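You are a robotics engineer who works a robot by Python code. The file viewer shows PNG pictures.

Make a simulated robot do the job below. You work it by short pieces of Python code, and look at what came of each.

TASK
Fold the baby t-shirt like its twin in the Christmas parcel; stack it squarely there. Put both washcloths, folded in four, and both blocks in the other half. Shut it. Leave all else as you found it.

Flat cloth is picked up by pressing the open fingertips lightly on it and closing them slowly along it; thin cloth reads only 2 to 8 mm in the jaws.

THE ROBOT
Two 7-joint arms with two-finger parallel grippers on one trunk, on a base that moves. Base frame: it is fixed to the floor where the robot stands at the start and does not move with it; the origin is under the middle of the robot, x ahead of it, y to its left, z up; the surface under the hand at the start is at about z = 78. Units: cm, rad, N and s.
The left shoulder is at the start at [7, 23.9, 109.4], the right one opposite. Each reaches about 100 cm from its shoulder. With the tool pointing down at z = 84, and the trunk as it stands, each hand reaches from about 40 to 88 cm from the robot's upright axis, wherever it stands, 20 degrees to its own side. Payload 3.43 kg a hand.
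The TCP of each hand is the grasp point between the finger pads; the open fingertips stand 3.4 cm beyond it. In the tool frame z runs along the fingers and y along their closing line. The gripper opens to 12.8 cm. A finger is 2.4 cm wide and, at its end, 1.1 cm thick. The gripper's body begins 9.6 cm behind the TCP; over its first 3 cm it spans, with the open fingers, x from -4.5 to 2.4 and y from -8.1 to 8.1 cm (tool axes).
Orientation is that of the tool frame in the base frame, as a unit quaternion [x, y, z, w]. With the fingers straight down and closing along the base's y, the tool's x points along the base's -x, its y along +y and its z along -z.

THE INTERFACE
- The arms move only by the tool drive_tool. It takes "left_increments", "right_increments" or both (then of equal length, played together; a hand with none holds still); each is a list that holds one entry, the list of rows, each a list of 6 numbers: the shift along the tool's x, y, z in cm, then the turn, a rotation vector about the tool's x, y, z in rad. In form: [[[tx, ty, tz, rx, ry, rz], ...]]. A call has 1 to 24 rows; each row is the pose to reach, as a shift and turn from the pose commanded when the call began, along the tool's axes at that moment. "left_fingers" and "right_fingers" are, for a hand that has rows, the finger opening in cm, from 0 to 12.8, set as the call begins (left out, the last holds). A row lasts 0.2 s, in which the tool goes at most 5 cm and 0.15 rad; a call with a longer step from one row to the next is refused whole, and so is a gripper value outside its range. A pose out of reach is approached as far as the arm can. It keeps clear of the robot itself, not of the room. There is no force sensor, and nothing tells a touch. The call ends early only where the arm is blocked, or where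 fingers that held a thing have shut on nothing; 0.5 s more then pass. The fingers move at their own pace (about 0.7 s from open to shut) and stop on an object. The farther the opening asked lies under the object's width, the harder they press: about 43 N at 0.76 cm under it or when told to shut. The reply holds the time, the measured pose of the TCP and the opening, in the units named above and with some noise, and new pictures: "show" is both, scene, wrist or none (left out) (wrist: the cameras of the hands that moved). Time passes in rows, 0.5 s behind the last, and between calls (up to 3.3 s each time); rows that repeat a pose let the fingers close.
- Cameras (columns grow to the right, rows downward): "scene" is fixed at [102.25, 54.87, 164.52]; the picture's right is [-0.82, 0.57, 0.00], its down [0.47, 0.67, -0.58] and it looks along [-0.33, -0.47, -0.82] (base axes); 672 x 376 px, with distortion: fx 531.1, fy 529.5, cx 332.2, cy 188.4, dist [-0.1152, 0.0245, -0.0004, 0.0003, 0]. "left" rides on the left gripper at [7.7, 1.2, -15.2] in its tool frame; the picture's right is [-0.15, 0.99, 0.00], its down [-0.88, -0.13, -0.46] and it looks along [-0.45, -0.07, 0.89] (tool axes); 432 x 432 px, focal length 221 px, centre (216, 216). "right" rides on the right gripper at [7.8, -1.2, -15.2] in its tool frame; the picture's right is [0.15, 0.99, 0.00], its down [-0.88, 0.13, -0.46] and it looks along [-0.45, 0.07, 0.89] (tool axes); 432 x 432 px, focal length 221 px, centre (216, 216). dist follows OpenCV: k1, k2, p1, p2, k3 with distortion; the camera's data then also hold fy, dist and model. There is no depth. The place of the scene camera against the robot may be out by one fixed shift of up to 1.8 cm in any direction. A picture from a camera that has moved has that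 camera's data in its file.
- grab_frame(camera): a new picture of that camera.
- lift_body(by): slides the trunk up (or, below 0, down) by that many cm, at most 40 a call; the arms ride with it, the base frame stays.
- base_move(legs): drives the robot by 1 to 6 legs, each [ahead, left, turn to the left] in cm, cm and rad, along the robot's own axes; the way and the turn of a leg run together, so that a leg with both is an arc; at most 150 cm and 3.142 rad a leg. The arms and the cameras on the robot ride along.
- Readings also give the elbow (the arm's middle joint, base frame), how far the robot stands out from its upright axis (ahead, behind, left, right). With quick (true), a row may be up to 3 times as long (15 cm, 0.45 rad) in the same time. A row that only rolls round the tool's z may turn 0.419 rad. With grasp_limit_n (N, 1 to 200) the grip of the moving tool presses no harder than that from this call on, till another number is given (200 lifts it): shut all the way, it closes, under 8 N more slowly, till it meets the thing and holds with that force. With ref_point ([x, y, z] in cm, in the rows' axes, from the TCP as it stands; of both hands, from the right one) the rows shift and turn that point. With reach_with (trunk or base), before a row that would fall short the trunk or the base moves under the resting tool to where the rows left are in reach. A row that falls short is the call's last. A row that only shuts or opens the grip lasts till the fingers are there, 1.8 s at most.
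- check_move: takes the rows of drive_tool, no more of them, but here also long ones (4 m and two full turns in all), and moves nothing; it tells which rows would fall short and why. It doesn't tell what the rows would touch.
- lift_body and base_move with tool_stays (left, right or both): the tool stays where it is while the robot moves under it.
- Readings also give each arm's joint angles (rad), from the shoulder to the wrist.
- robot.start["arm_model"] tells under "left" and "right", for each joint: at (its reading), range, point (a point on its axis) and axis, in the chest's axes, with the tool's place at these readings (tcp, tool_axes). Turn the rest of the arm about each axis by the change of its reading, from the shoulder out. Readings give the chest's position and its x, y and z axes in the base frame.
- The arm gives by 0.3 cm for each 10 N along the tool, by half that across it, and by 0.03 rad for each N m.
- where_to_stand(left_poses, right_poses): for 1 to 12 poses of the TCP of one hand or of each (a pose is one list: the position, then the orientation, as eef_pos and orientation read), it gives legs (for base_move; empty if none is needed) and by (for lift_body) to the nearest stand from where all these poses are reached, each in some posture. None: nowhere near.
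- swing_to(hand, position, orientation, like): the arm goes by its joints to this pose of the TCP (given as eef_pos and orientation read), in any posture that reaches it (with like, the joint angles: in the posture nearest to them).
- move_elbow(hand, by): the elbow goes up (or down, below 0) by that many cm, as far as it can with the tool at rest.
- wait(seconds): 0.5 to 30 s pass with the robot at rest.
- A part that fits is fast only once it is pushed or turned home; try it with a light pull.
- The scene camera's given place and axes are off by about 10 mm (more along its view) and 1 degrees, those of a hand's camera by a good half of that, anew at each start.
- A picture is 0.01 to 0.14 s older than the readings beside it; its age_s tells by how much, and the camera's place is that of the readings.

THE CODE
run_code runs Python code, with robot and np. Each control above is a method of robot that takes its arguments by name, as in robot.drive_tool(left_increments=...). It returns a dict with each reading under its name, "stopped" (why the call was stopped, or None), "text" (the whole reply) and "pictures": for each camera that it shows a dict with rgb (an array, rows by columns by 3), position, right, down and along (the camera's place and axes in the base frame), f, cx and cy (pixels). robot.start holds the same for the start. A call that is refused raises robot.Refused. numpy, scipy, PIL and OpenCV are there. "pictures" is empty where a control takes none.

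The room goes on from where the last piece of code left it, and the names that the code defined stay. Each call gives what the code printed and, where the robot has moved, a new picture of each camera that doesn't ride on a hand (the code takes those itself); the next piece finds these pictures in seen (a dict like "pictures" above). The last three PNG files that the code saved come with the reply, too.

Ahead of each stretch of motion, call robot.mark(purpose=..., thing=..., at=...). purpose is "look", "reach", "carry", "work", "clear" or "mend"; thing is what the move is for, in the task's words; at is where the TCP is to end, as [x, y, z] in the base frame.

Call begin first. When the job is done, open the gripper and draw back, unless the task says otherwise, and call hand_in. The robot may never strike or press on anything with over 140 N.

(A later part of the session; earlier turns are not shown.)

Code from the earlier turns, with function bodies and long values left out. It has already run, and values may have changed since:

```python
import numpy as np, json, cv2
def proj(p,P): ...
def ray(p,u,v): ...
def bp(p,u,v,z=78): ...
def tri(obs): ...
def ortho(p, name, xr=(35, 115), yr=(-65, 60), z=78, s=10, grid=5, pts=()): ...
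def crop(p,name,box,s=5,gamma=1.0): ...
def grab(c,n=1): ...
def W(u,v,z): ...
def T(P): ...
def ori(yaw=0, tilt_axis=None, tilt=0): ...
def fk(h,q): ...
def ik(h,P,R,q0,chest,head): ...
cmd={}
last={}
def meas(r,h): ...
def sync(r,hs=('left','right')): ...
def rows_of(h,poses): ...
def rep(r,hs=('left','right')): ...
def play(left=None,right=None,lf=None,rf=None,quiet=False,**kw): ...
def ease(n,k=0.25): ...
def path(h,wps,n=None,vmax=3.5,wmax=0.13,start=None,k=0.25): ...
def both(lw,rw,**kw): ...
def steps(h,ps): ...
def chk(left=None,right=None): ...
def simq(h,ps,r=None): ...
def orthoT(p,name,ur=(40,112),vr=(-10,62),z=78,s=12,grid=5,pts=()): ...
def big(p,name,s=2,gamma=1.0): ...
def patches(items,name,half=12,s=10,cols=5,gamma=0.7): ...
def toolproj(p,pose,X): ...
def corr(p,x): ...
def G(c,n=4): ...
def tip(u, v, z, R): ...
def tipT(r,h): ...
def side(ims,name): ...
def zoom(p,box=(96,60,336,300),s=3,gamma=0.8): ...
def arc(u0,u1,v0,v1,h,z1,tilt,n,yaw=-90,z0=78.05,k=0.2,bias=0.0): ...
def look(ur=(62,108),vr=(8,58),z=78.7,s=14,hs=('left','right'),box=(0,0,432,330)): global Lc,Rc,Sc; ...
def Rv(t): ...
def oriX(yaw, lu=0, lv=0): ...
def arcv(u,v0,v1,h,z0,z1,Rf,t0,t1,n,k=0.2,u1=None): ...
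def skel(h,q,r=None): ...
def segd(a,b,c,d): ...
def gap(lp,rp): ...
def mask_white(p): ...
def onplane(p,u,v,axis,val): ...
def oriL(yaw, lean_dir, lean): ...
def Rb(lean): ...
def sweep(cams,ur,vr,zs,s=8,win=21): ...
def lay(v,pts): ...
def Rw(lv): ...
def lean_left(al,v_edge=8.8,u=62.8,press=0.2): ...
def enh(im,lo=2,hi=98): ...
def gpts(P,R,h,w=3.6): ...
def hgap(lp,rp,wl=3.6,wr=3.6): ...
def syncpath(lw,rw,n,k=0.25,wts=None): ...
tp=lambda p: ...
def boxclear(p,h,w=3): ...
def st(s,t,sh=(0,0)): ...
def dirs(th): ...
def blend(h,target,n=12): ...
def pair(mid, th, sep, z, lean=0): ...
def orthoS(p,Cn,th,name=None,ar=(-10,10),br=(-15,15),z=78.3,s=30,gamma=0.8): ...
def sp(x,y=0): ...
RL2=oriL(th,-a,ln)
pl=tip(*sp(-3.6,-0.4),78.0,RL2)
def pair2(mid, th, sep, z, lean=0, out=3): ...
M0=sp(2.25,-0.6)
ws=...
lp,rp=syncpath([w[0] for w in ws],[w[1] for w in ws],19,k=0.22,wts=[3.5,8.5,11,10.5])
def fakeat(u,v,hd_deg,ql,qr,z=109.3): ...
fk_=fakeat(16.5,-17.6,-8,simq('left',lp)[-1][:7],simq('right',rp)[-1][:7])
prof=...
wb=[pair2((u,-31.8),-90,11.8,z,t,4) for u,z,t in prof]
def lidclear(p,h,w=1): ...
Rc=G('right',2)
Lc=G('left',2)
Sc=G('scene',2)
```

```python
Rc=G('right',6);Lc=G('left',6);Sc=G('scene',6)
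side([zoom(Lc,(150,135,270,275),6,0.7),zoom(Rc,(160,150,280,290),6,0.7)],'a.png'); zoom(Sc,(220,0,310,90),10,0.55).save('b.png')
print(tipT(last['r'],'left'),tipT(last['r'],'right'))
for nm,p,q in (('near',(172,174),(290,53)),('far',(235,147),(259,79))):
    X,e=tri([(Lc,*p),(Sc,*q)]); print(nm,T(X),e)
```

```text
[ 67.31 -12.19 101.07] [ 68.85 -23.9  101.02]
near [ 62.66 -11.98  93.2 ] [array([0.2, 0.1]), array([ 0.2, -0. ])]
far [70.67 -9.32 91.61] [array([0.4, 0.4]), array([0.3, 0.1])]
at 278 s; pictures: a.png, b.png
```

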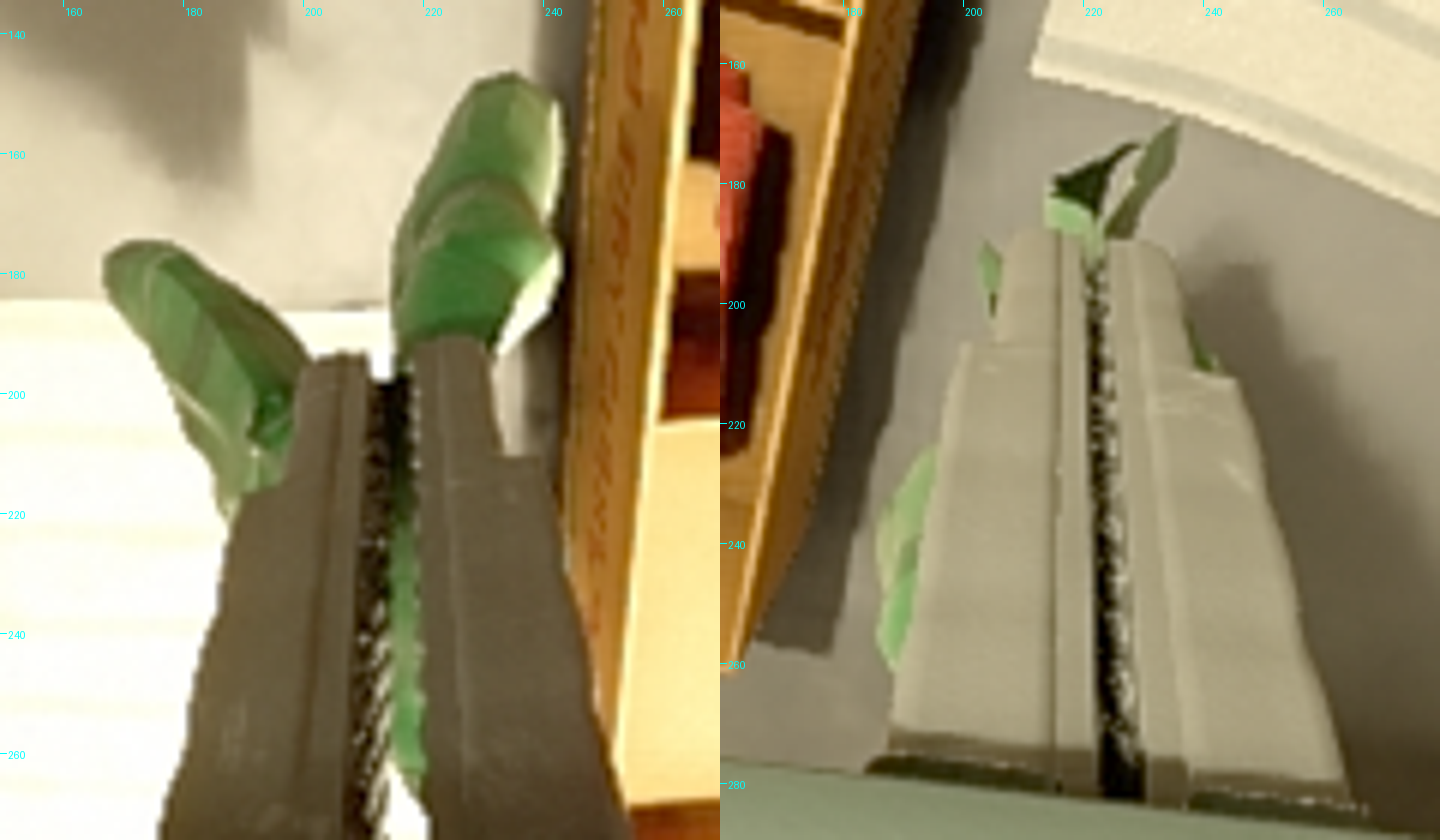

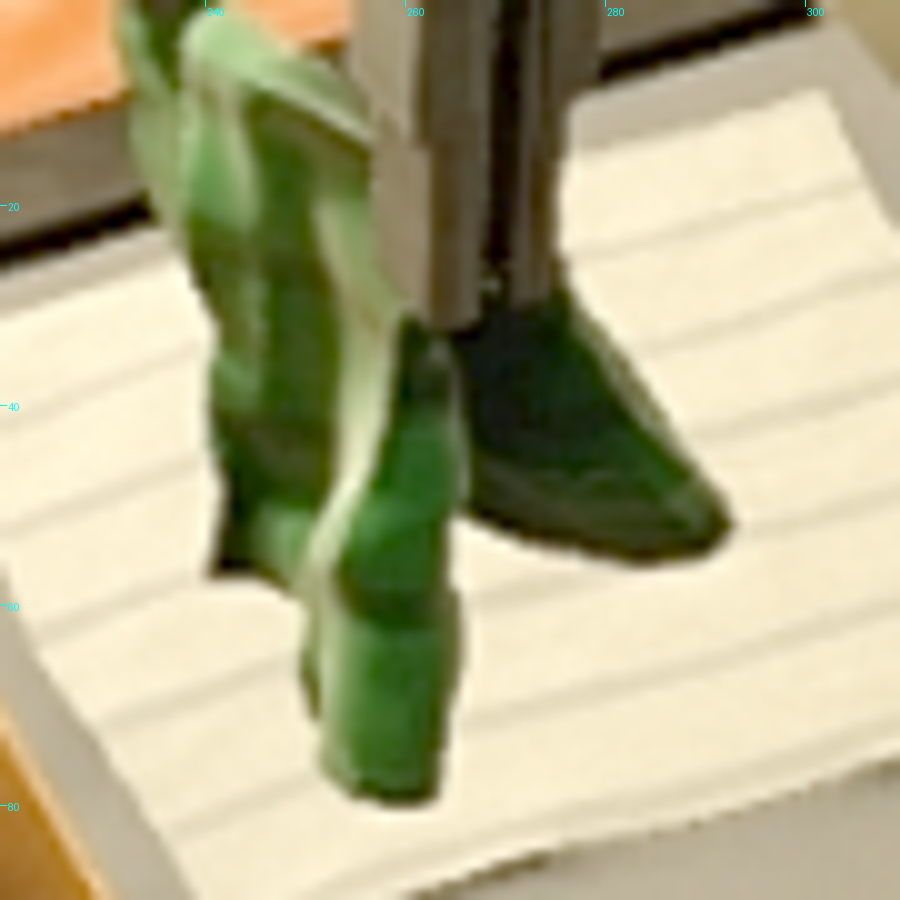

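```python
ql,qr=np.array(last['r']['left_joint angles']),np.array(last['r']['right_joint angles'])
for (bu,bv,bh) in ((16.5,-17.6,-8),(14,-17.6,-8),(14,-19,-5)):
    fk_=fakeat(bu,bv,bh,ql,qr)
    prof=[(82,101,6),(90,97,26),(94.3,91,37),(94.3,89.3,37),(92,88,35),(89.3,86.3,31),(86.5,83.5,25),(84.7,81.2,20),(84.0,80,18)]
    wb=[pair2((u,-31.8),-90,11.8,z,t,4) for u,z,t in prof]
    L_=simq('left',[w[0] for w in wb],fk_);R_=simq('right',[w[1] for w in wb],fk_)
    print(bu,bv,bh); print(np.round(np.c_[L_[:,[1,3,5,7]],R_[:,[3,4,5,6,7]]],2))
for w in wb: print(lidclear(w[0],'left',2.6))
```

```text
16.5 -17.6 -8
[[ 0.25  1.4  -1.64  0.    1.44 -0.98  1.28  2.29  0.  ]
 [ 0.28  1.5  -1.44  0.    1.55 -1.34  0.91  2.5   0.  ]
 [ 0.28  1.55 -1.32  0.    1.6  -1.77  0.73  2.81  0.  ]
 [ 0.28  1.56 -1.3   0.    1.6  -1.81  0.71  2.84  0.  ]
 [ 0.29  1.61 -1.33  0.    1.67 -1.82  0.73  2.88  0.  ]
 [ 0.3   1.65 -1.35  0.    1.71 -1.76  0.75  2.86  0.  ]
 [ 0.3   1.66 -1.35  0.    1.72 -1.67  0.78  2.79  0.  ]
 [ 0.3   1.65 -1.35  0.    1.7  -1.58  0.81  2.72  0.  ]
 [ 0.29  1.64 -1.35  0.    1.69 -1.55  0.82  2.69  0.  ]]
14 -17.6 -8
[[ 0.23  1.29 -1.65  0.    1.33 -0.97  1.31  2.24  0.  ]
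 [ 0.26  1.41 -1.42  0.    1.45 -1.3   0.92  2.43  0.  ]
 [ 0.27  1.46 -1.28  0.    1.5  -1.69  0.7   2.72  0.  ]
 [ 0.26  1.46 -1.27  0.    1.5  -1.73  0.68  2.75  0.  ]
 [ 0.28  1.52 -1.29  0.    1.57 -1.74  0.69  2.79  0.  ]
 [ 0.28  1.56 -1.32  0.    1.61 -1.69  0.72  2.77  0.  ]
 [ 0.29  1.57 -1.33  0.    1.62 -1.59  0.76  2.7   0.  ]
 [ 0.28  1.56 -1.33  0.    1.61 -1.51  0.8   2.63  0.  ]
 [ 0.28  1.55 -1.33  0.    1.6  -1.48  0.81  2.61  0.  ]]
14 -19 -5
[[ 0.18  1.26 -1.64  0.    1.38 -0.98  1.3   2.28  0.  ]
 [ 0.22  1.38 -1.41  0.    1.5  -1.33  0.92  2.49  0.  ]
 [ 0.22  1.43 -1.26  0.    1.55 -1.74  0.72  2.79  0.  ]
 [ 0.22  1.44 -1.25  0.    1.55 -1.78  0.7   2.82  0.  ]
 [ 0.24  1.5  -1.27  0.    1.62 -1.79  0.72  2.86  0.  ]
 [ 0.24  1.54 -1.3   0.    1.66 -1.73  0.74  2.84  0.  ]
 [ 0.25  1.55 -1.31  0.    1.67 -1.64  0.78  2.77  0.  ]
 [ 0.24  1.53 -1.32  0.    1.65 -1.55  0.81  2.7   0.  ]
 [ 0.24  1.52 -1.32  0.    1.64 -1.52  0.82  2.68  0.  ]]
[21.8 17.7 15.5 14. ]
[14.2 10.8 12.5 14.4]
[ 7.4  5.8 12.7 10.2]
[ 6.2  5.5 13.6  8.7]
[ 7.5  7.5 15.7  7.1]
[ 9.6  9.7 18.   6.1]
[12.3 12.6 20.   5.1]
[14.  14.9 21.   3.4]
[14.6 15.  21.6  2.6]
at 278 s; pictures: none, as the robot has not moved
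```

```python
robot.mark(purpose='carry',thing='green washcloth',at=[float(x) for x in W(79,-19,104.4)])
r=robot.base_move(legs=[[11.6,0.5,-0.105]]); last['r']=r; sync(r)
print(r['stopped'], r['robot x, y, heading'], T(np.r_[r['robot x, y, heading'][:2],0]), tipT(r,'left'), tipT(r,'right'))
prof=[(86,-29.5,99.3,18),(91.5,-31.6,95.5,31),(94.2,-31.8,91.3,37)]
wb=[pair2((u,v),-90,11.8,z,t,4) for u,v,z,t in prof]
lp,rp=syncpath([w[0] for w in wb],[w[1] for w in wb],13,k=0.25)
chk(lp,rp); print(np.round(gap(lp,rp),1).min(0), np.min([lidclear(p,'left') for p in lp],0))
robot.mark(purpose='carry',thing='green washcloth',at=[float(x) for x in lp[-1][0]])
r=play(lp,rp)
Rc=G('right',3);Lc=G('left',3);Sc=G('scene',3)
side([zoom(c,(60,60,400,330),3,0.8) for c in (Lc,Rc)],'a.png'); zoom(Sc,(60,0,220,130),6,0.7).save('b.png')
```

```text
None [12.26, -18.97, -0.222] [ 14.48 -17.33   0.  ] [ 79.47 -19.13 100.94] [ 79.81 -30.9  100.92]
left (13, np.float64(2.066771083187164), 0.06720101392997598)
right (13, np.float64(2.0769829124315278), 0.06720101392997604)
every row is in reach
[15.6 15.5 15.5 13.6] [ 7.8  6.5 12.2 10.4]
left T [ 92.09 -25.56  94.1 ] err [-0.06  0.11  0.1 ] rot [0.002, -0.001, -0.001] grip 0.18 q [ 1.74  0.24 -1.72  1.49  1.1  -1.28 -0.11]
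right T [ 92.07 -37.84  94.14] err [-0.09  0.1   0.14] rot [-0.002, -0.001, 0.003] grip 0.21 q [ 1.98  0.45 -2.13  1.59 -1.8   0.81  2.77]
t 284.4 stopped None chest z 109.31
at 285 s; pictures: scene, b.png
```

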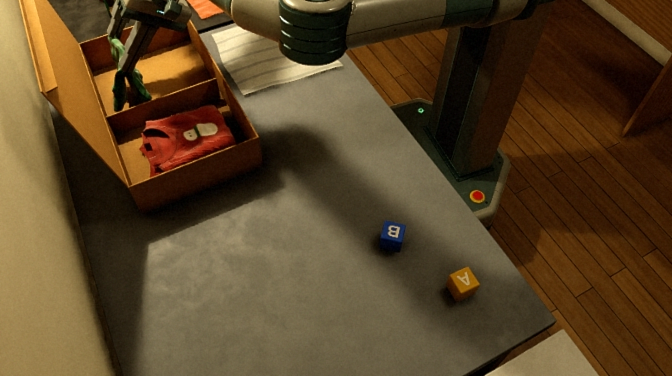

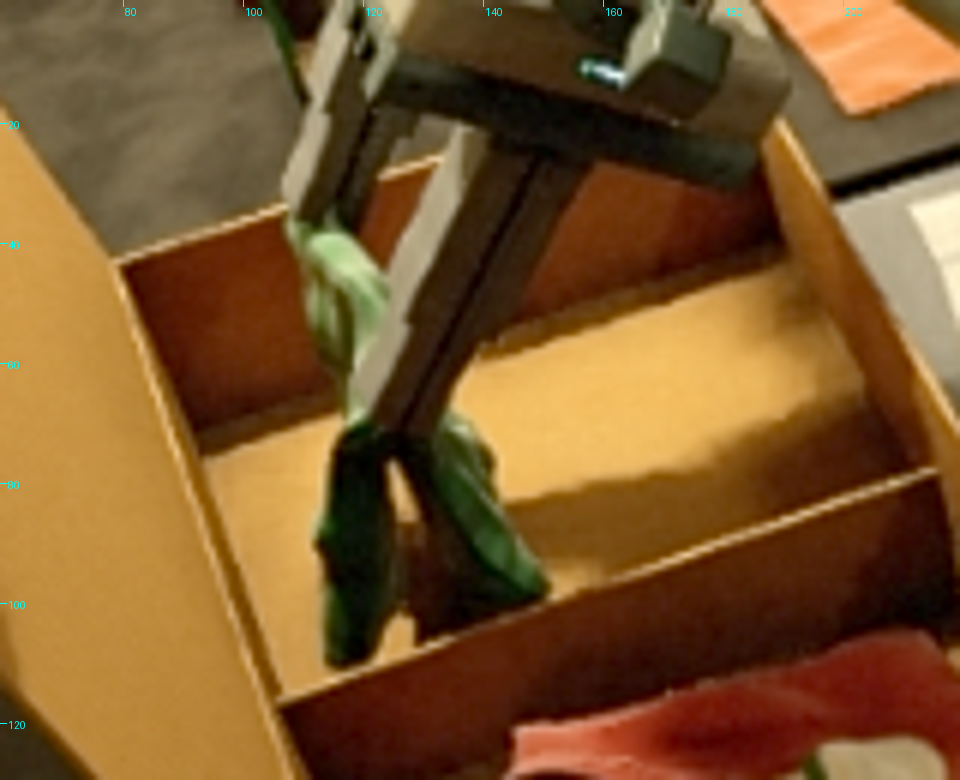

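```python
Rc=G('right',6);Lc=G('left',6);Sc=G('scene',6)
side([zoom(Lc,(110,110,290,290),4,0.7),zoom(Rc,(130,110,310,290),4,0.7)],'a.png'); zoom(Sc,(95,25,175,115),10,0.55).save('b.png')
```

```text
at 285 s; pictures: a.png, b.png
```

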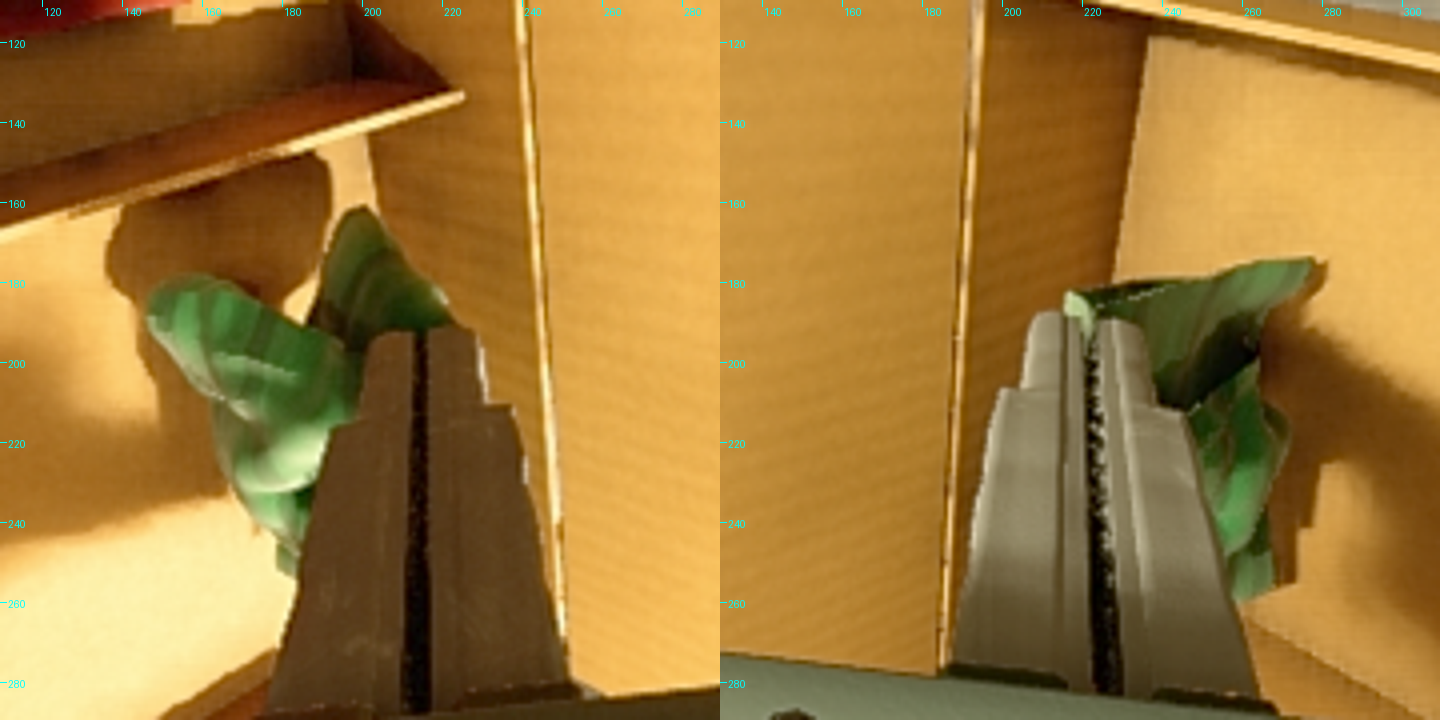

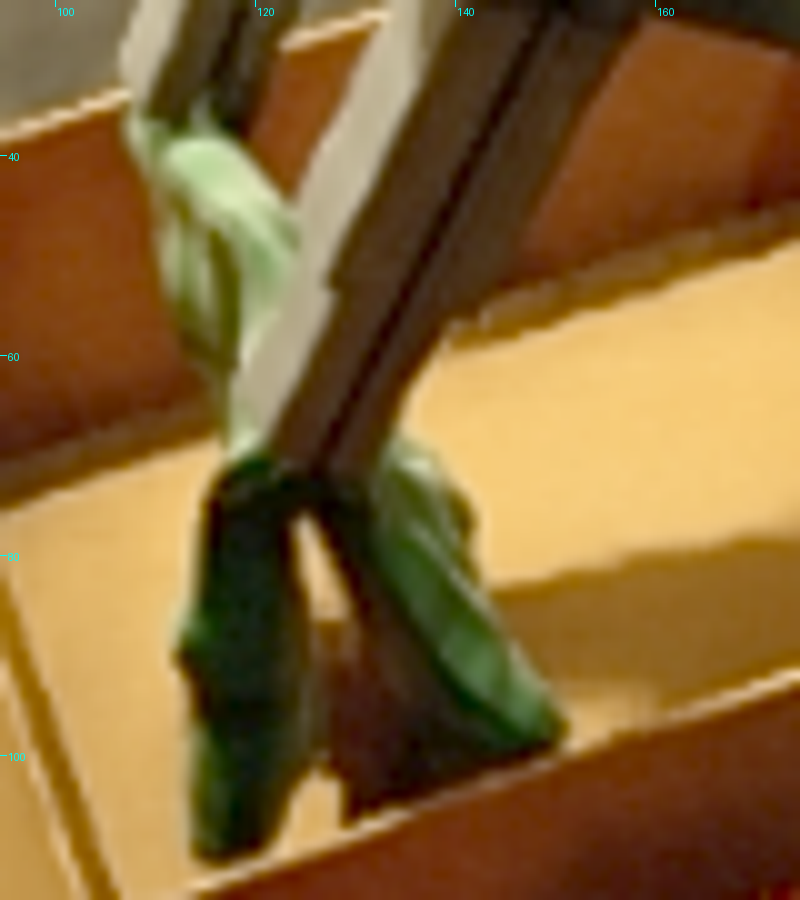

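```python
print(tipT(last['r'],'left'),tipT(last['r'],'right'))
for nm,p,q in (('near',(151,181),(150,98)),('far',(199,161),(117,110))):
    X,e=tri([(Lc,*p),(Sc,*q)]); print(nm,T(X),e)
for z in (79.5,80.5,81.5): print(z,T(bp(Rc,278,174,z)),T(bp(Rc,258,258,z)),T(bp(Rc,271,215,z)))
```

```text
[ 94.14 -25.79  91.4 ] [ 94.12 -37.6   91.44]
near [ 91.37 -24.77  82.3 ] [array([-1.5, -0.3]), array([-0.7, -0.2])]
far [ 98.64 -24.59  82.06] [array([0.8, 0.3]), array([0.5, 0.2])]
79.5 [ 93.58 -37.71  79.5 ] [ 92.95 -23.44  79.5 ] [ 92.92 -31.71  79.5 ]
80.5 [ 93.23 -38.05  80.5 ] [ 92.62 -24.3   80.5 ] [ 92.58 -32.26  80.5 ]
81.5 [ 92.87 -38.39  81.5 ] [ 92.29 -25.16  81.5 ] [ 92.25 -32.82  81.5 ]
at 285 s; pictures: none, as the robot has not moved
```

```python
prof=[(96.3,90.8,37),(96.3,89.2,37),(95.4,87.6,37),(93.6,87.05,37),(91,86.9,35),(88.3,85.8,31)]
wb=[pair2((u,-32.5),-90,11.8,z,t,4) for u,z,t in prof]
lp,rp=syncpath([w[0] for w in wb],[w[1] for w in wb],15,k=0.2)
chk(lp,rp); print(np.min([lidclear(p,'left') for p in lp],0))
robot.mark(purpose='carry',thing='green washcloth',at=[float(x) for x in pair2((84.2,-32.5),-90,11.8,80.3,18,4)[0][0]])
r=play(lp,rp)
Rc=G('right',4);Lc=G('left',4);Sc=G('scene',4)
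side([zoom(Lc,(110,110,290,290),4,0.7),zoom(Rc,(130,110,310,290),4,0.7)],'a.png'); zoom(Sc,(100,25,190,115),9,0.55).save('b.png')
```

```text
left (15, np.float64(1.2000886858618003), 0.027748245493735522)
right (15, np.float64(1.2000886858618003), 0.0277482454937353)
every row is in reach
[ 4.4  4.1 11.2  5.7]
left T [ 86.49 -26.29  88.77] err [-0.06  0.08  0.07] rot [-0.001, 0.001, 0.003] grip 0.18 q [ 1.67  0.24 -1.72  1.6   1.11 -1.33 -0.01]
right T [ 86.49 -38.52  88.85] err [-0.06  0.12  0.15] rot [-0.001, -0.001, -0.0] grip 0.21 q [ 1.87  0.54 -2.02  1.74 -1.88  0.94  2.81]
t 288.1 stopped None chest z 109.39
at 288 s; pictures: scene, a.png, b.png
```

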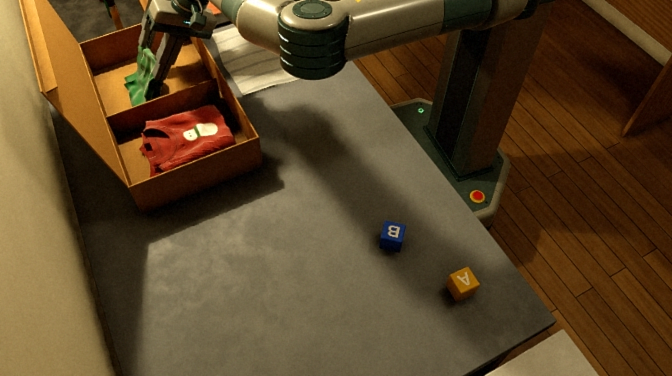

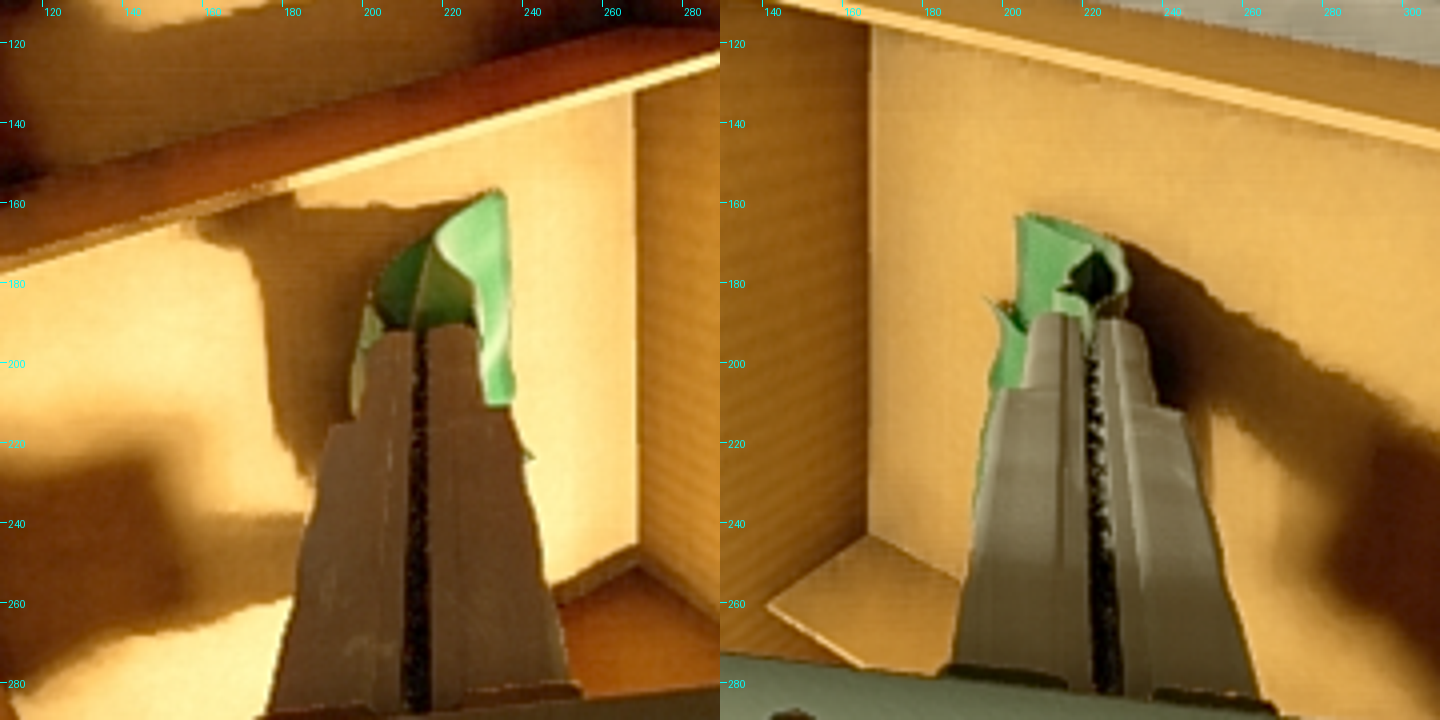

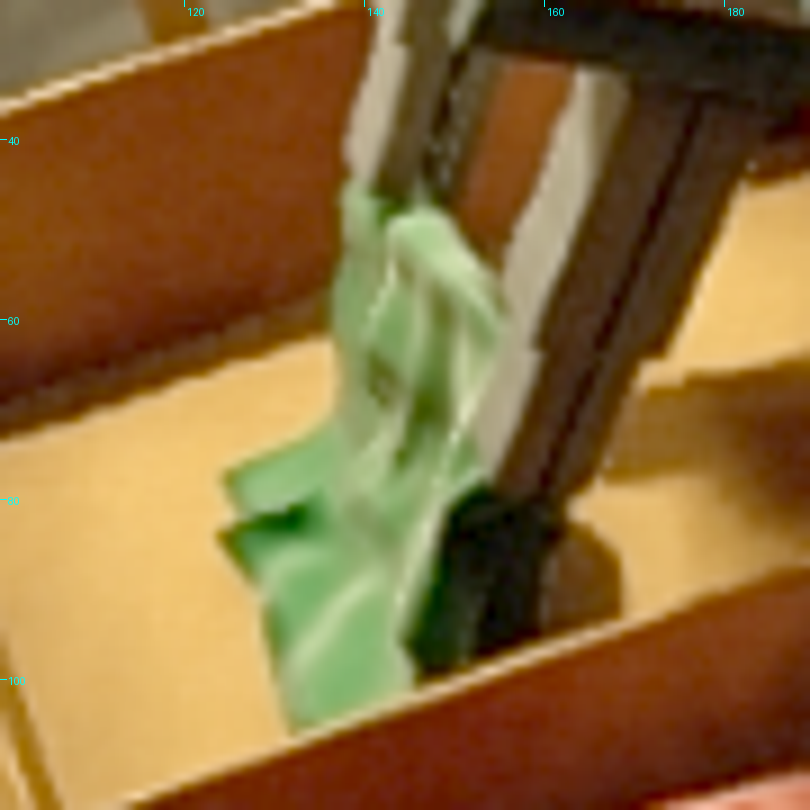

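```python
prof=[(85.7,83.4,24),(84.3,81.2,19.5),(83.9,80.0,17)]
wb=[pair2((u,-32.5),-90,11.9,z,t,4) for u,z,t in prof]
lp,rp=syncpath([w[0] for w in wb],[w[1] for w in wb],8,k=0.25)
chk(lp,rp); print(np.min([lidclear(p,'left',2.8) for p in lp],0))
robot.mark(purpose='carry',thing='green washcloth',at=[float(x) for x in lp[-1][0]])
r=play(lp,rp)
Rc=G('right',4);Lc=G('left',4);Sc=G('scene',4)
side([zoom(Lc,(150,110,330,290),4,0.7),zoom(Rc,(100,110,280,290),4,0.7)],'a.png'); zoom(Sc,(110,30,200,120),9,0.55).save('b.png')
```

```text
left (8, np.float64(1.133142357028929), 0.04362065022155813)
right (8, np.float64(1.133141742212499), 0.04362065022155793)
every row is in reach
[10.8 10.9 19.2  2.6]
left T [ 82.89 -26.25  83.35] err [-0.02  0.06  0.11] rot [0.0, -0.005, -0.004] grip 0.18 q [ 1.61  0.24 -1.71  1.55  1.31 -1.33 -0.11]
right T [ 82.81 -38.54  83.35] err [-0.09  0.14  0.11] rot [0.002, -0.006, -0.001] grip 0.2 q [ 1.81  0.52 -2.03  1.68 -1.64  1.    2.66]
t 290.1 stopped None chest z 109.09
at 290 s; pictures: scene, a.png, b.png
```

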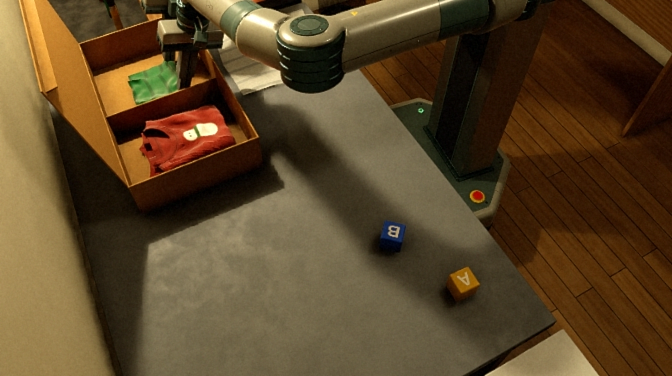

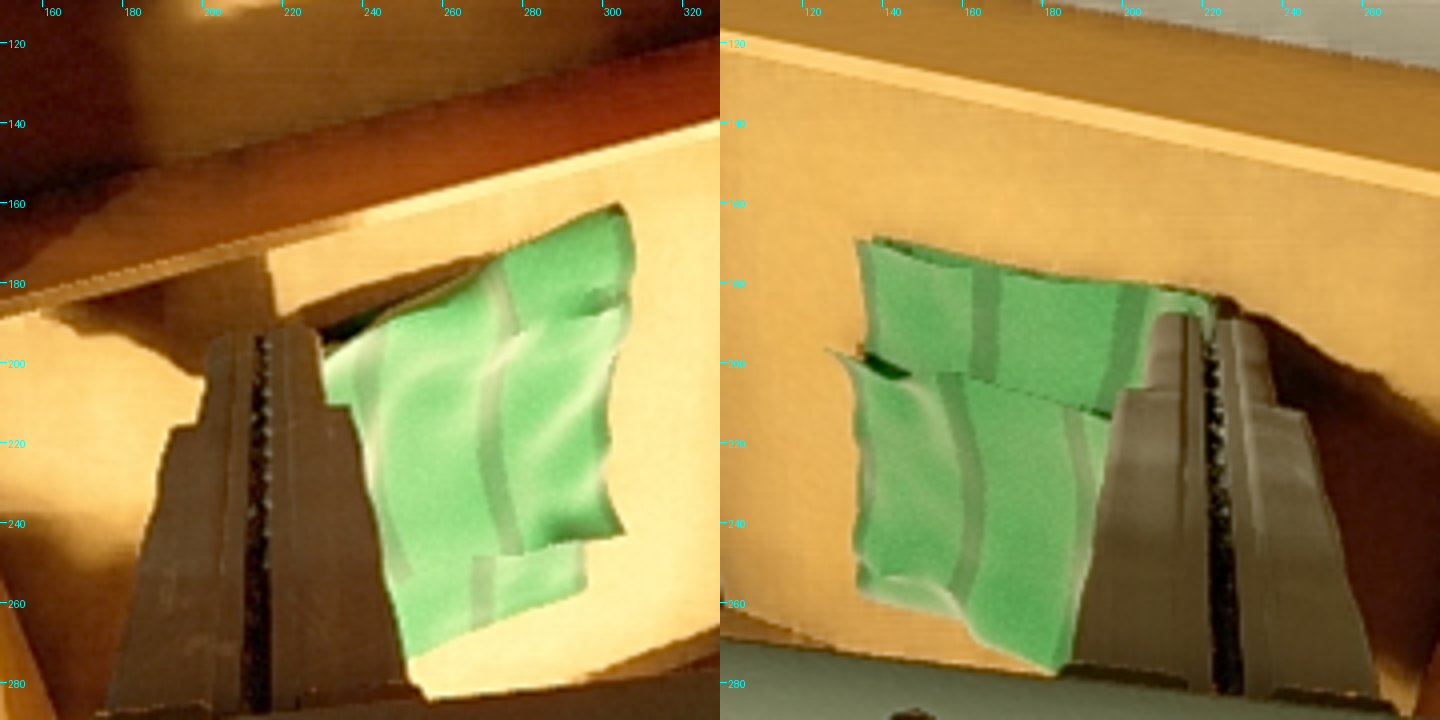

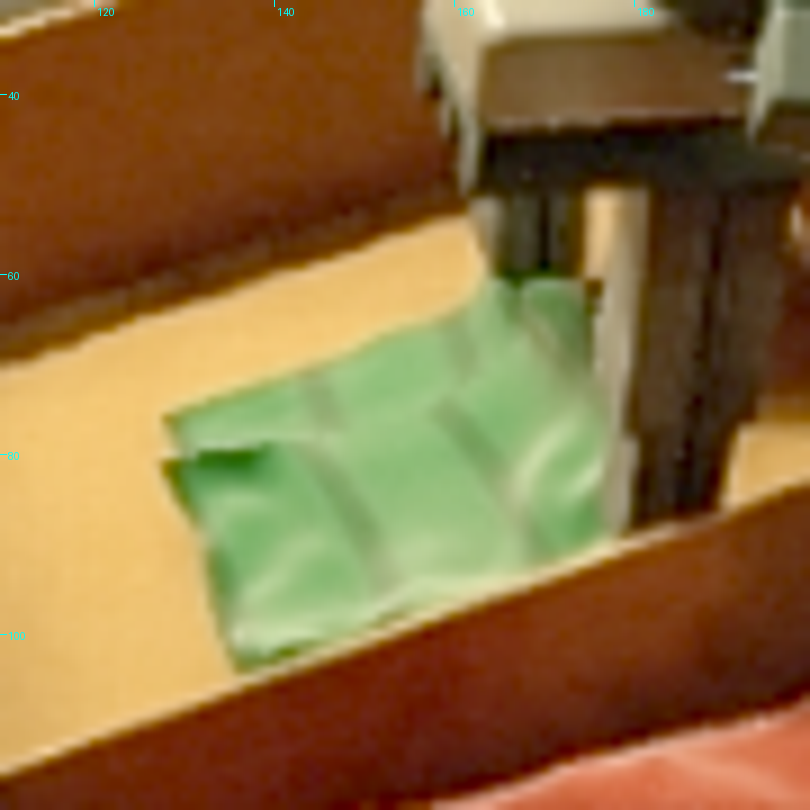

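```python
def pairW(mid,th,sep,z,lean=0,out=0):
    # as pair2, but lean>0: tops toward +b
    a,b=dirs(th); mid=np.array(mid,float); res=[]
    for sg,yaw in ((-1,th),(1,th-180)):
        d=sg*a*np.sin(np.radians(out))+b*np.sin(np.radians(lean)); n_=np.linalg.norm(d)
        res.append(tip(*(mid+sg*a*sep/2),z,oriL(yaw,d,np.degrees(np.arcsin(n_))) if n_>1e-6 else ori(yaw)))
    return res
for th1 in (0,12):
    a1,b1=dirs(th1); S0=np.array([59,-28.])
    ws=[pair2((83,-32.5),-90,12.5,92,12,4),pairW((70,-32),-45,17,95,0,2),pairW((59,-32.5),0,19.6,84),pairW((59,-32.5),0,19.6,78),pairW(S0,th1,19.6,91),pairW(S0+14*b1,th1,19.6,79.3,20),
        pairW(S0+14*b1,th1,19.6,86,15),pair2(S0+9*b1,th1-45,16,87,0,3),pair2(S0+9*b1,th1-90,11.7,78,0,2),pair2((66,-24),th1-90,11.7,100,8,4),pair2((94,-32),-90,11.7,93,37,4)]
    L_=simq('left',[w[0] for w in ws]);R_=simq('right',[w[1] for w in ws])
    print(th1); print(np.round(np.c_[L_[:,[1,3,5,6,7]],R_[:,[1,3,5,6,7]],gap([w[0] for w in ws],[w[1] for w in ws]).min(1)],2))
orthoT(seen['scene'] if False else G('scene'),'c.png',ur=(42,78),vr=(-50,-10),z=78.1,s=18)
```

```text
0
[[ 0.22  1.45 -1.49 -0.24  0.    0.51  1.57  1.24  2.48  0.   14.31]
 [ 0.24  1.86 -1.5   0.91  0.    0.5   1.57  1.51  1.7   0.   17.91]
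 [-0.04  2.06 -1.3   2.16  0.    0.48  1.89  1.36  1.27  0.   17.46]
 [-0.06  2.06 -1.25  2.19  0.    0.47  1.88  1.3   1.29  0.   17.28]
 [ 0.09  2.15 -1.36  2.13  0.    0.39  1.82  1.44  1.29  0.   17.61]
 [ 0.31  2.49 -0.35  2.31  3.28 -0.18  1.42  1.57  1.44  0.   14.78]
 [ 0.32  2.49 -0.45  1.84  2.71 -0.1   1.49  1.58  1.42  0.   15.67]
 [ 0.27  2.43 -0.72  1.08  0.    0.34  1.92  1.31  2.19  0.   17.36]
 [ 0.27  2.26 -0.71  0.25  0.   -0.06  2.13  0.42  2.98  0.01 12.61]
 [ 0.36  2.   -1.08 -0.11  0.    0.3   1.99  0.89  2.6   0.   13.51]
 [ 0.06  1.46 -0.82 -0.    0.    0.26  1.57  0.47  2.77  0.   13.51]]
12
[[ 0.22  1.45 -1.49 -0.24  0.    0.51  1.57  1.24  2.48  0.   14.31]
 [ 0.24  1.86 -1.5   0.91  0.    0.5   1.57  1.51  1.7   0.   17.91]
 [-0.04  2.06 -1.3   2.16  0.    0.48  1.89  1.36  1.27  0.   17.46]
 [-0.06  2.06 -1.25  2.19  0.    0.47  1.88  1.3   1.29  0.   17.28]
 [ 0.04  2.1  -1.35  2.32  0.    0.35  1.81  1.46  1.12  0.   15.74]
 [ 0.08  2.49 -0.32  2.98  5.69 -0.2   1.55  1.54  1.38  0.   11.31]
 [ 0.16  2.49 -0.41  2.24  4.52 -0.12  1.6   1.56  1.35  0.   13.48]
 [ 0.18  2.48 -0.67  1.43  0.    0.32  1.93  1.33  2.02  0.   17.36]
 [ 0.19  2.34 -0.62  0.62  0.    0.15  2.15  0.75  2.98  0.   12.61]
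 [ 0.33  2.03 -1.08  0.14  0.    0.43  1.94  1.12  2.53  0.   13.51]
 [ 0.05  1.46 -0.81 -0.    0.    0.42  1.57  0.75  2.75  0.   13.51]]
at 290 s; pictures: c.png
```

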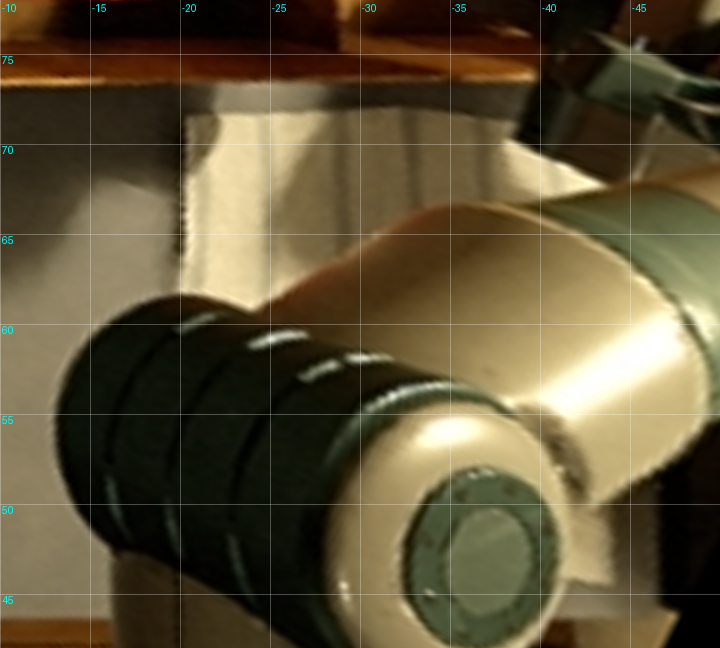

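```python
th1=18; a1,b1=dirs(th1); Cs=np.array([60,-21.]); S0=Cs+8.6*b1
ws=[pairW((59,-31.5),0,19.6,78),pairW(S0,th1,19.6,91),pairW(S0-14*b1,th1,19.6,79.3,-20),pairW(S0-15*b1,th1,19.6,85,-15),pair2(Cs,th1-45,16,87,0,3),pair2(Cs,th1-90,11.7,78,0,2),pair2((68,-26),th1-95,11.7,100,8,4),pair2((94,-32),-90,11.7,93,37,4)]
w0=[pair2((83.9,-32.5),-90,12,80.3,17,4),pair2((83.2,-32.5),-90,12.2,85,14,4),pair2((81.5,-32.4),-86,13,90.5,9,4),pairW((71,-32),-52,17,92,0,2),pairW((61.5,-31.7),-14,19.6,88),pairW((59,-31.5),0,19.6,84.5)]
al=w0+ws
L_=simq('left',[w[0] for w in al]);R_=simq('right',[w[1] for w in al])
print(np.round(np.c_[L_[:,[1,3,5,6,7]],R_[:,[1,3,5,6,7]],gap([w[0] for w in al],[w[1] for w in al]).min(1)],2))
lp,rp=syncpath([w[0] for w in w0],[w[1] for w in w0],24,k=0.15,wts=[1.2,2.3,2.3,5.2,5.4,2.8])
chk(lp,rp); g=hgap(lp,rp,3.4,3.4); print(g)
cl=np.array([[lidclear(p,h,3.4)[3] for p in ps] for h,ps in (('left',lp),('right',rp))]); print(cl)
```

```text
[[ 0.23  1.52 -1.33 -0.13  0.    0.52  1.65  1.01  2.63  0.   13.81]
 [ 0.23  1.5  -1.4  -0.18  0.    0.52  1.63  1.1   2.55  0.   14.01]
 [ 0.23  1.48 -1.5  -0.15  0.    0.52  1.56  1.25  2.38  0.   14.81]
 [ 0.27  1.84 -1.51  0.76  0.    0.51  1.59  1.45  1.82  0.   17.91]
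 [ 0.08  2.08 -1.37  1.82  0.    0.49  1.81  1.4   1.41  0.   18.99]
 [-0.01  2.09 -1.31  2.16  0.    0.46  1.88  1.36  1.28  0.   17.41]
 [-0.04  2.09 -1.26  2.2   0.    0.44  1.88  1.29  1.3   0.   17.2 ]
 [ 0.36  2.45 -1.3   2.44  0.   -0.01  1.6   1.45  1.16  0.   14.44]
 [-0.13  1.78 -1.49  2.23  0.    0.43  1.7   1.2   0.79  0.   13.51]
 [-0.08  1.83 -1.49  2.24  0.    0.41  1.71  1.3   0.84  0.   13.72]
 [ 0.38  2.37 -1.39  1.61  0.    0.32  1.83  1.35  1.81  0.   17.36]
 [ 0.46  2.25 -1.3   0.63  0.    0.38  2.06  1.22  2.8   0.   12.61]
 [ 0.38  1.94 -1.53  0.31  0.    0.54  1.89  1.43  2.57  0.   13.51]
 [ 0.2   1.46 -1.17 -0.09  0.    0.52  1.57  1.03  2.67  0.   13.51]]
left (24, np.float64(3.200450889011357), 0.1157488800119405)
right (24, np.float64(2.7935718937707787), 0.11574888001194059)
every row is in reach
[ 4.6  4.6  4.7  4.7  4.8  5.   5.4  5.8  6.   6.5  7.1  7.9  8.6  9.1  9.4  9.7 10.1 10.4 10.6 10.7 10.7 10.7 10.6 10.6]
[[ 2.3  2.3  2.4  2.7  3.2  3.3  3.2  3.4  3.5  4.3  4.8  5.5  7.4  9.6 12.  14.6 17.2 19.6 21.6 23.1 23.9 24.3 24.5 24.6]
 [ 2.3  2.3  2.4  2.7  3.2  3.4  3.6  4.1  4.1  4.2  4.4  4.7  4.9  4.9  4.6  3.9  3.1  2.6  2.9  3.7  4.7  5.4  5.8  5.9]]
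at 290 s; pictures: scene
```

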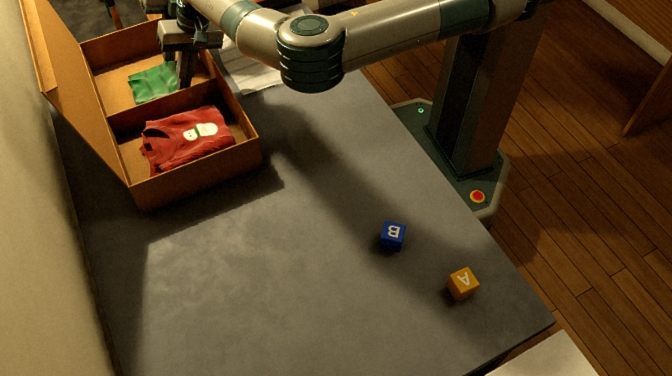

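```python
robot.mark(purpose='reach',thing='white washcloth',at=[float(x) for x in lp[-1][0]])
r=play(lp,rp,lf=3.0,rf=3.0,grasp_limit_n=200); sync(r)
look((42,102),(-50,-12),78.15,15,('left','right'))
```

```text
left T [ 49.13 -31.4   87.94] err [-0.07  0.1   0.04] rot [0.0, -0.006, 0.002] grip 2.98 q [ 1.78 -0.01 -1.68  2.1   1.69 -1.38  2.2 ]
right T [ 68.76 -31.4   87.98] err [-0.04  0.1   0.08] rot [0.002, -0.002, 0.0] grip 3.0 q [ 1.83  0.45 -1.84  1.89 -1.41  1.35  1.29]
t 295.6 stopped None chest z 109.42
at 296 s; pictures: scene, a.png, b.png, c.png
```

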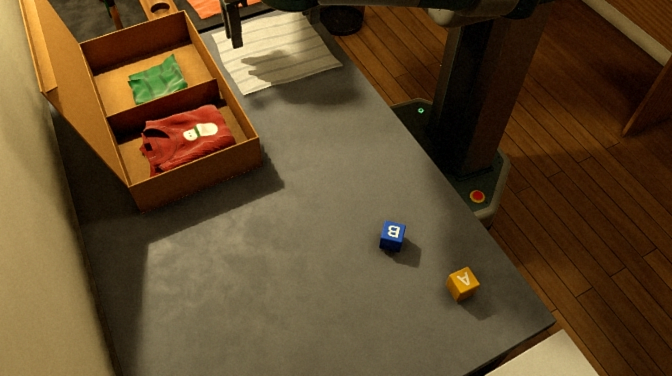

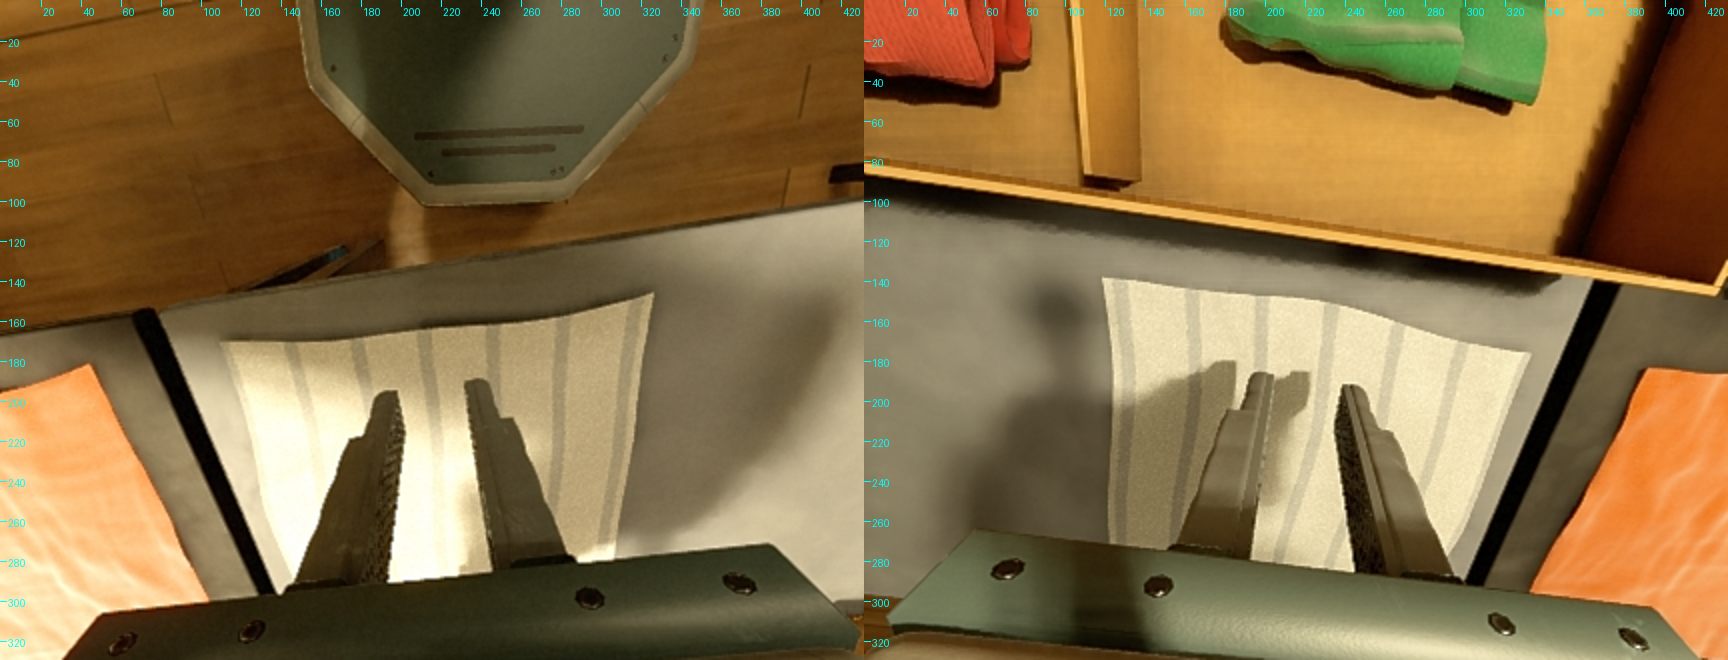

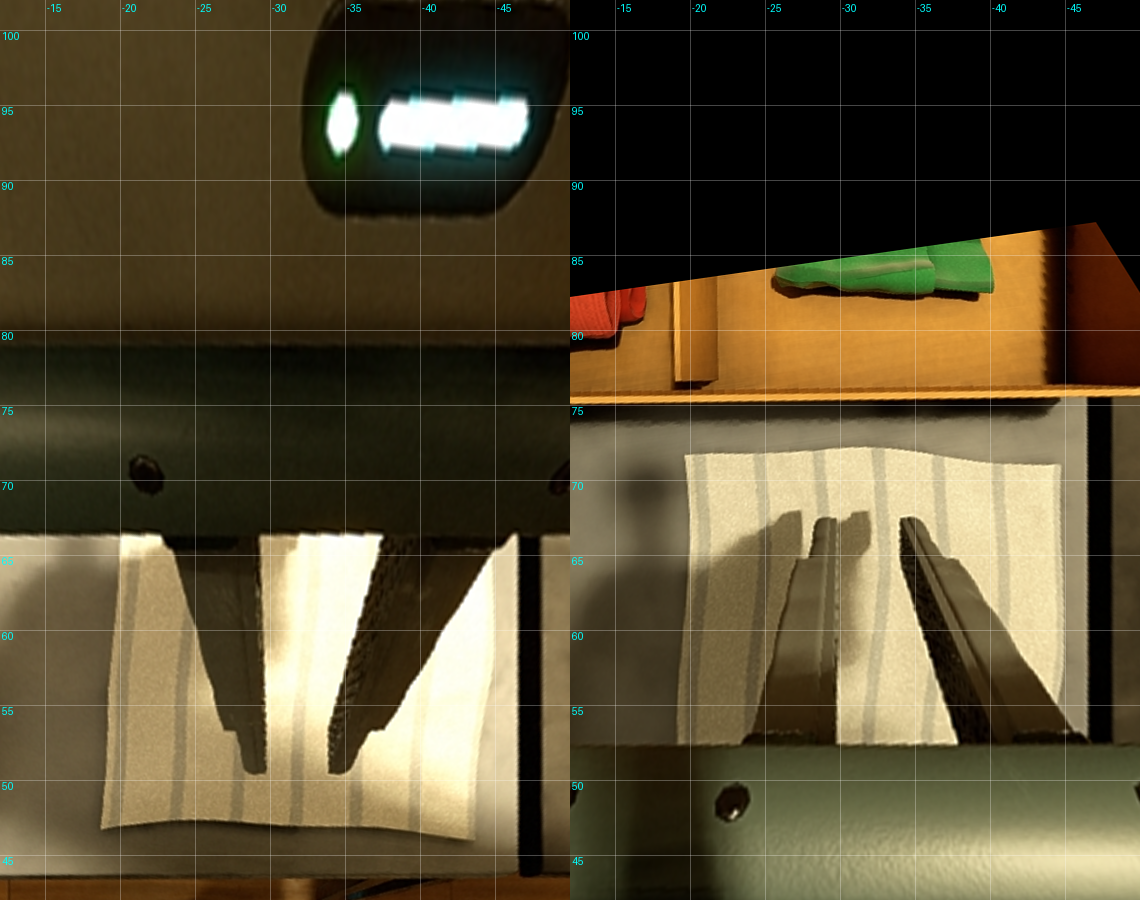

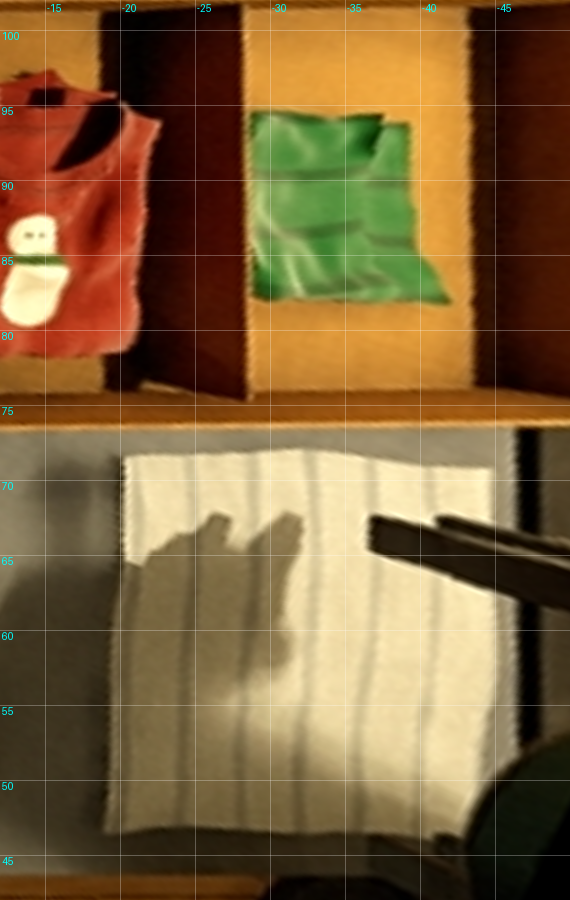

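```python
MW=np.array([59.55,-31.08]); thw=-2.5
w1=pairW(MW,thw,19.9,80.3); w2=pairW(MW,thw,19.9,77.97)
lp,rp=syncpath([w1[0],w2[0]],[w1[1],w2[1]],8,k=0.25)
robot.mark(purpose='reach',thing='white washcloth',at=[float(x) for x in lp[-1][0]])
r=play(lp,rp,lf=3.8,rf=3.8)
lag=[(meas(r,h)[0]-cmd[h][0])[2] for h in ('left','right')]; print(lag)
ps={}
for h,l in zip(('left','right'),lag):
    P,R=cmd[h]; ps[h]=(P-np.array([0,0,np.clip(0.16-l,0,0.1)]),R)
r=play([ps['left']]*8,[ps['right']]*8,lf=0,rf=0,grasp_limit_n=7)
look((42,78),(-50,-12),78.15,18,('left','right'))
```

```text
left T [ 49.58 -30.71  81.51] err [-0.03 -0.06  0.14] rot [0.002, 0.002, -0.002] grip 3.78 q [ 1.68 -0.01 -1.78  2.1   1.55 -1.33  2.16]
right T [ 69.48 -31.5   81.53] err [-0.01  0.02  0.16] rot [0.0, -0.002, 0.004] grip 3.8 q [ 1.74  0.44 -1.91  1.86 -1.51  1.27  1.33]
t 297.6 stopped None chest z 109.41
[np.float64(0.14000000000001478), np.float64(0.1600000000000108)]
left T [ 49.61 -30.69  81.5 ] err [ 0.   -0.05  0.15] rot [0.002, 0.006, -0.002] grip 0.21 q [ 1.67 -0.01 -1.78  2.1   1.55 -1.33  2.15]
right T [ 69.47 -31.49  81.53] err [-0.03  0.02  0.16] rot [0.0, -0.002, 0.004] grip 0.22 q [ 1.74  0.44 -1.91  1.86 -1.51  1.27  1.33]
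t 301.9 stopped None chest z 109.39
at 302 s; pictures: scene, a.png, b.png, c.png
```

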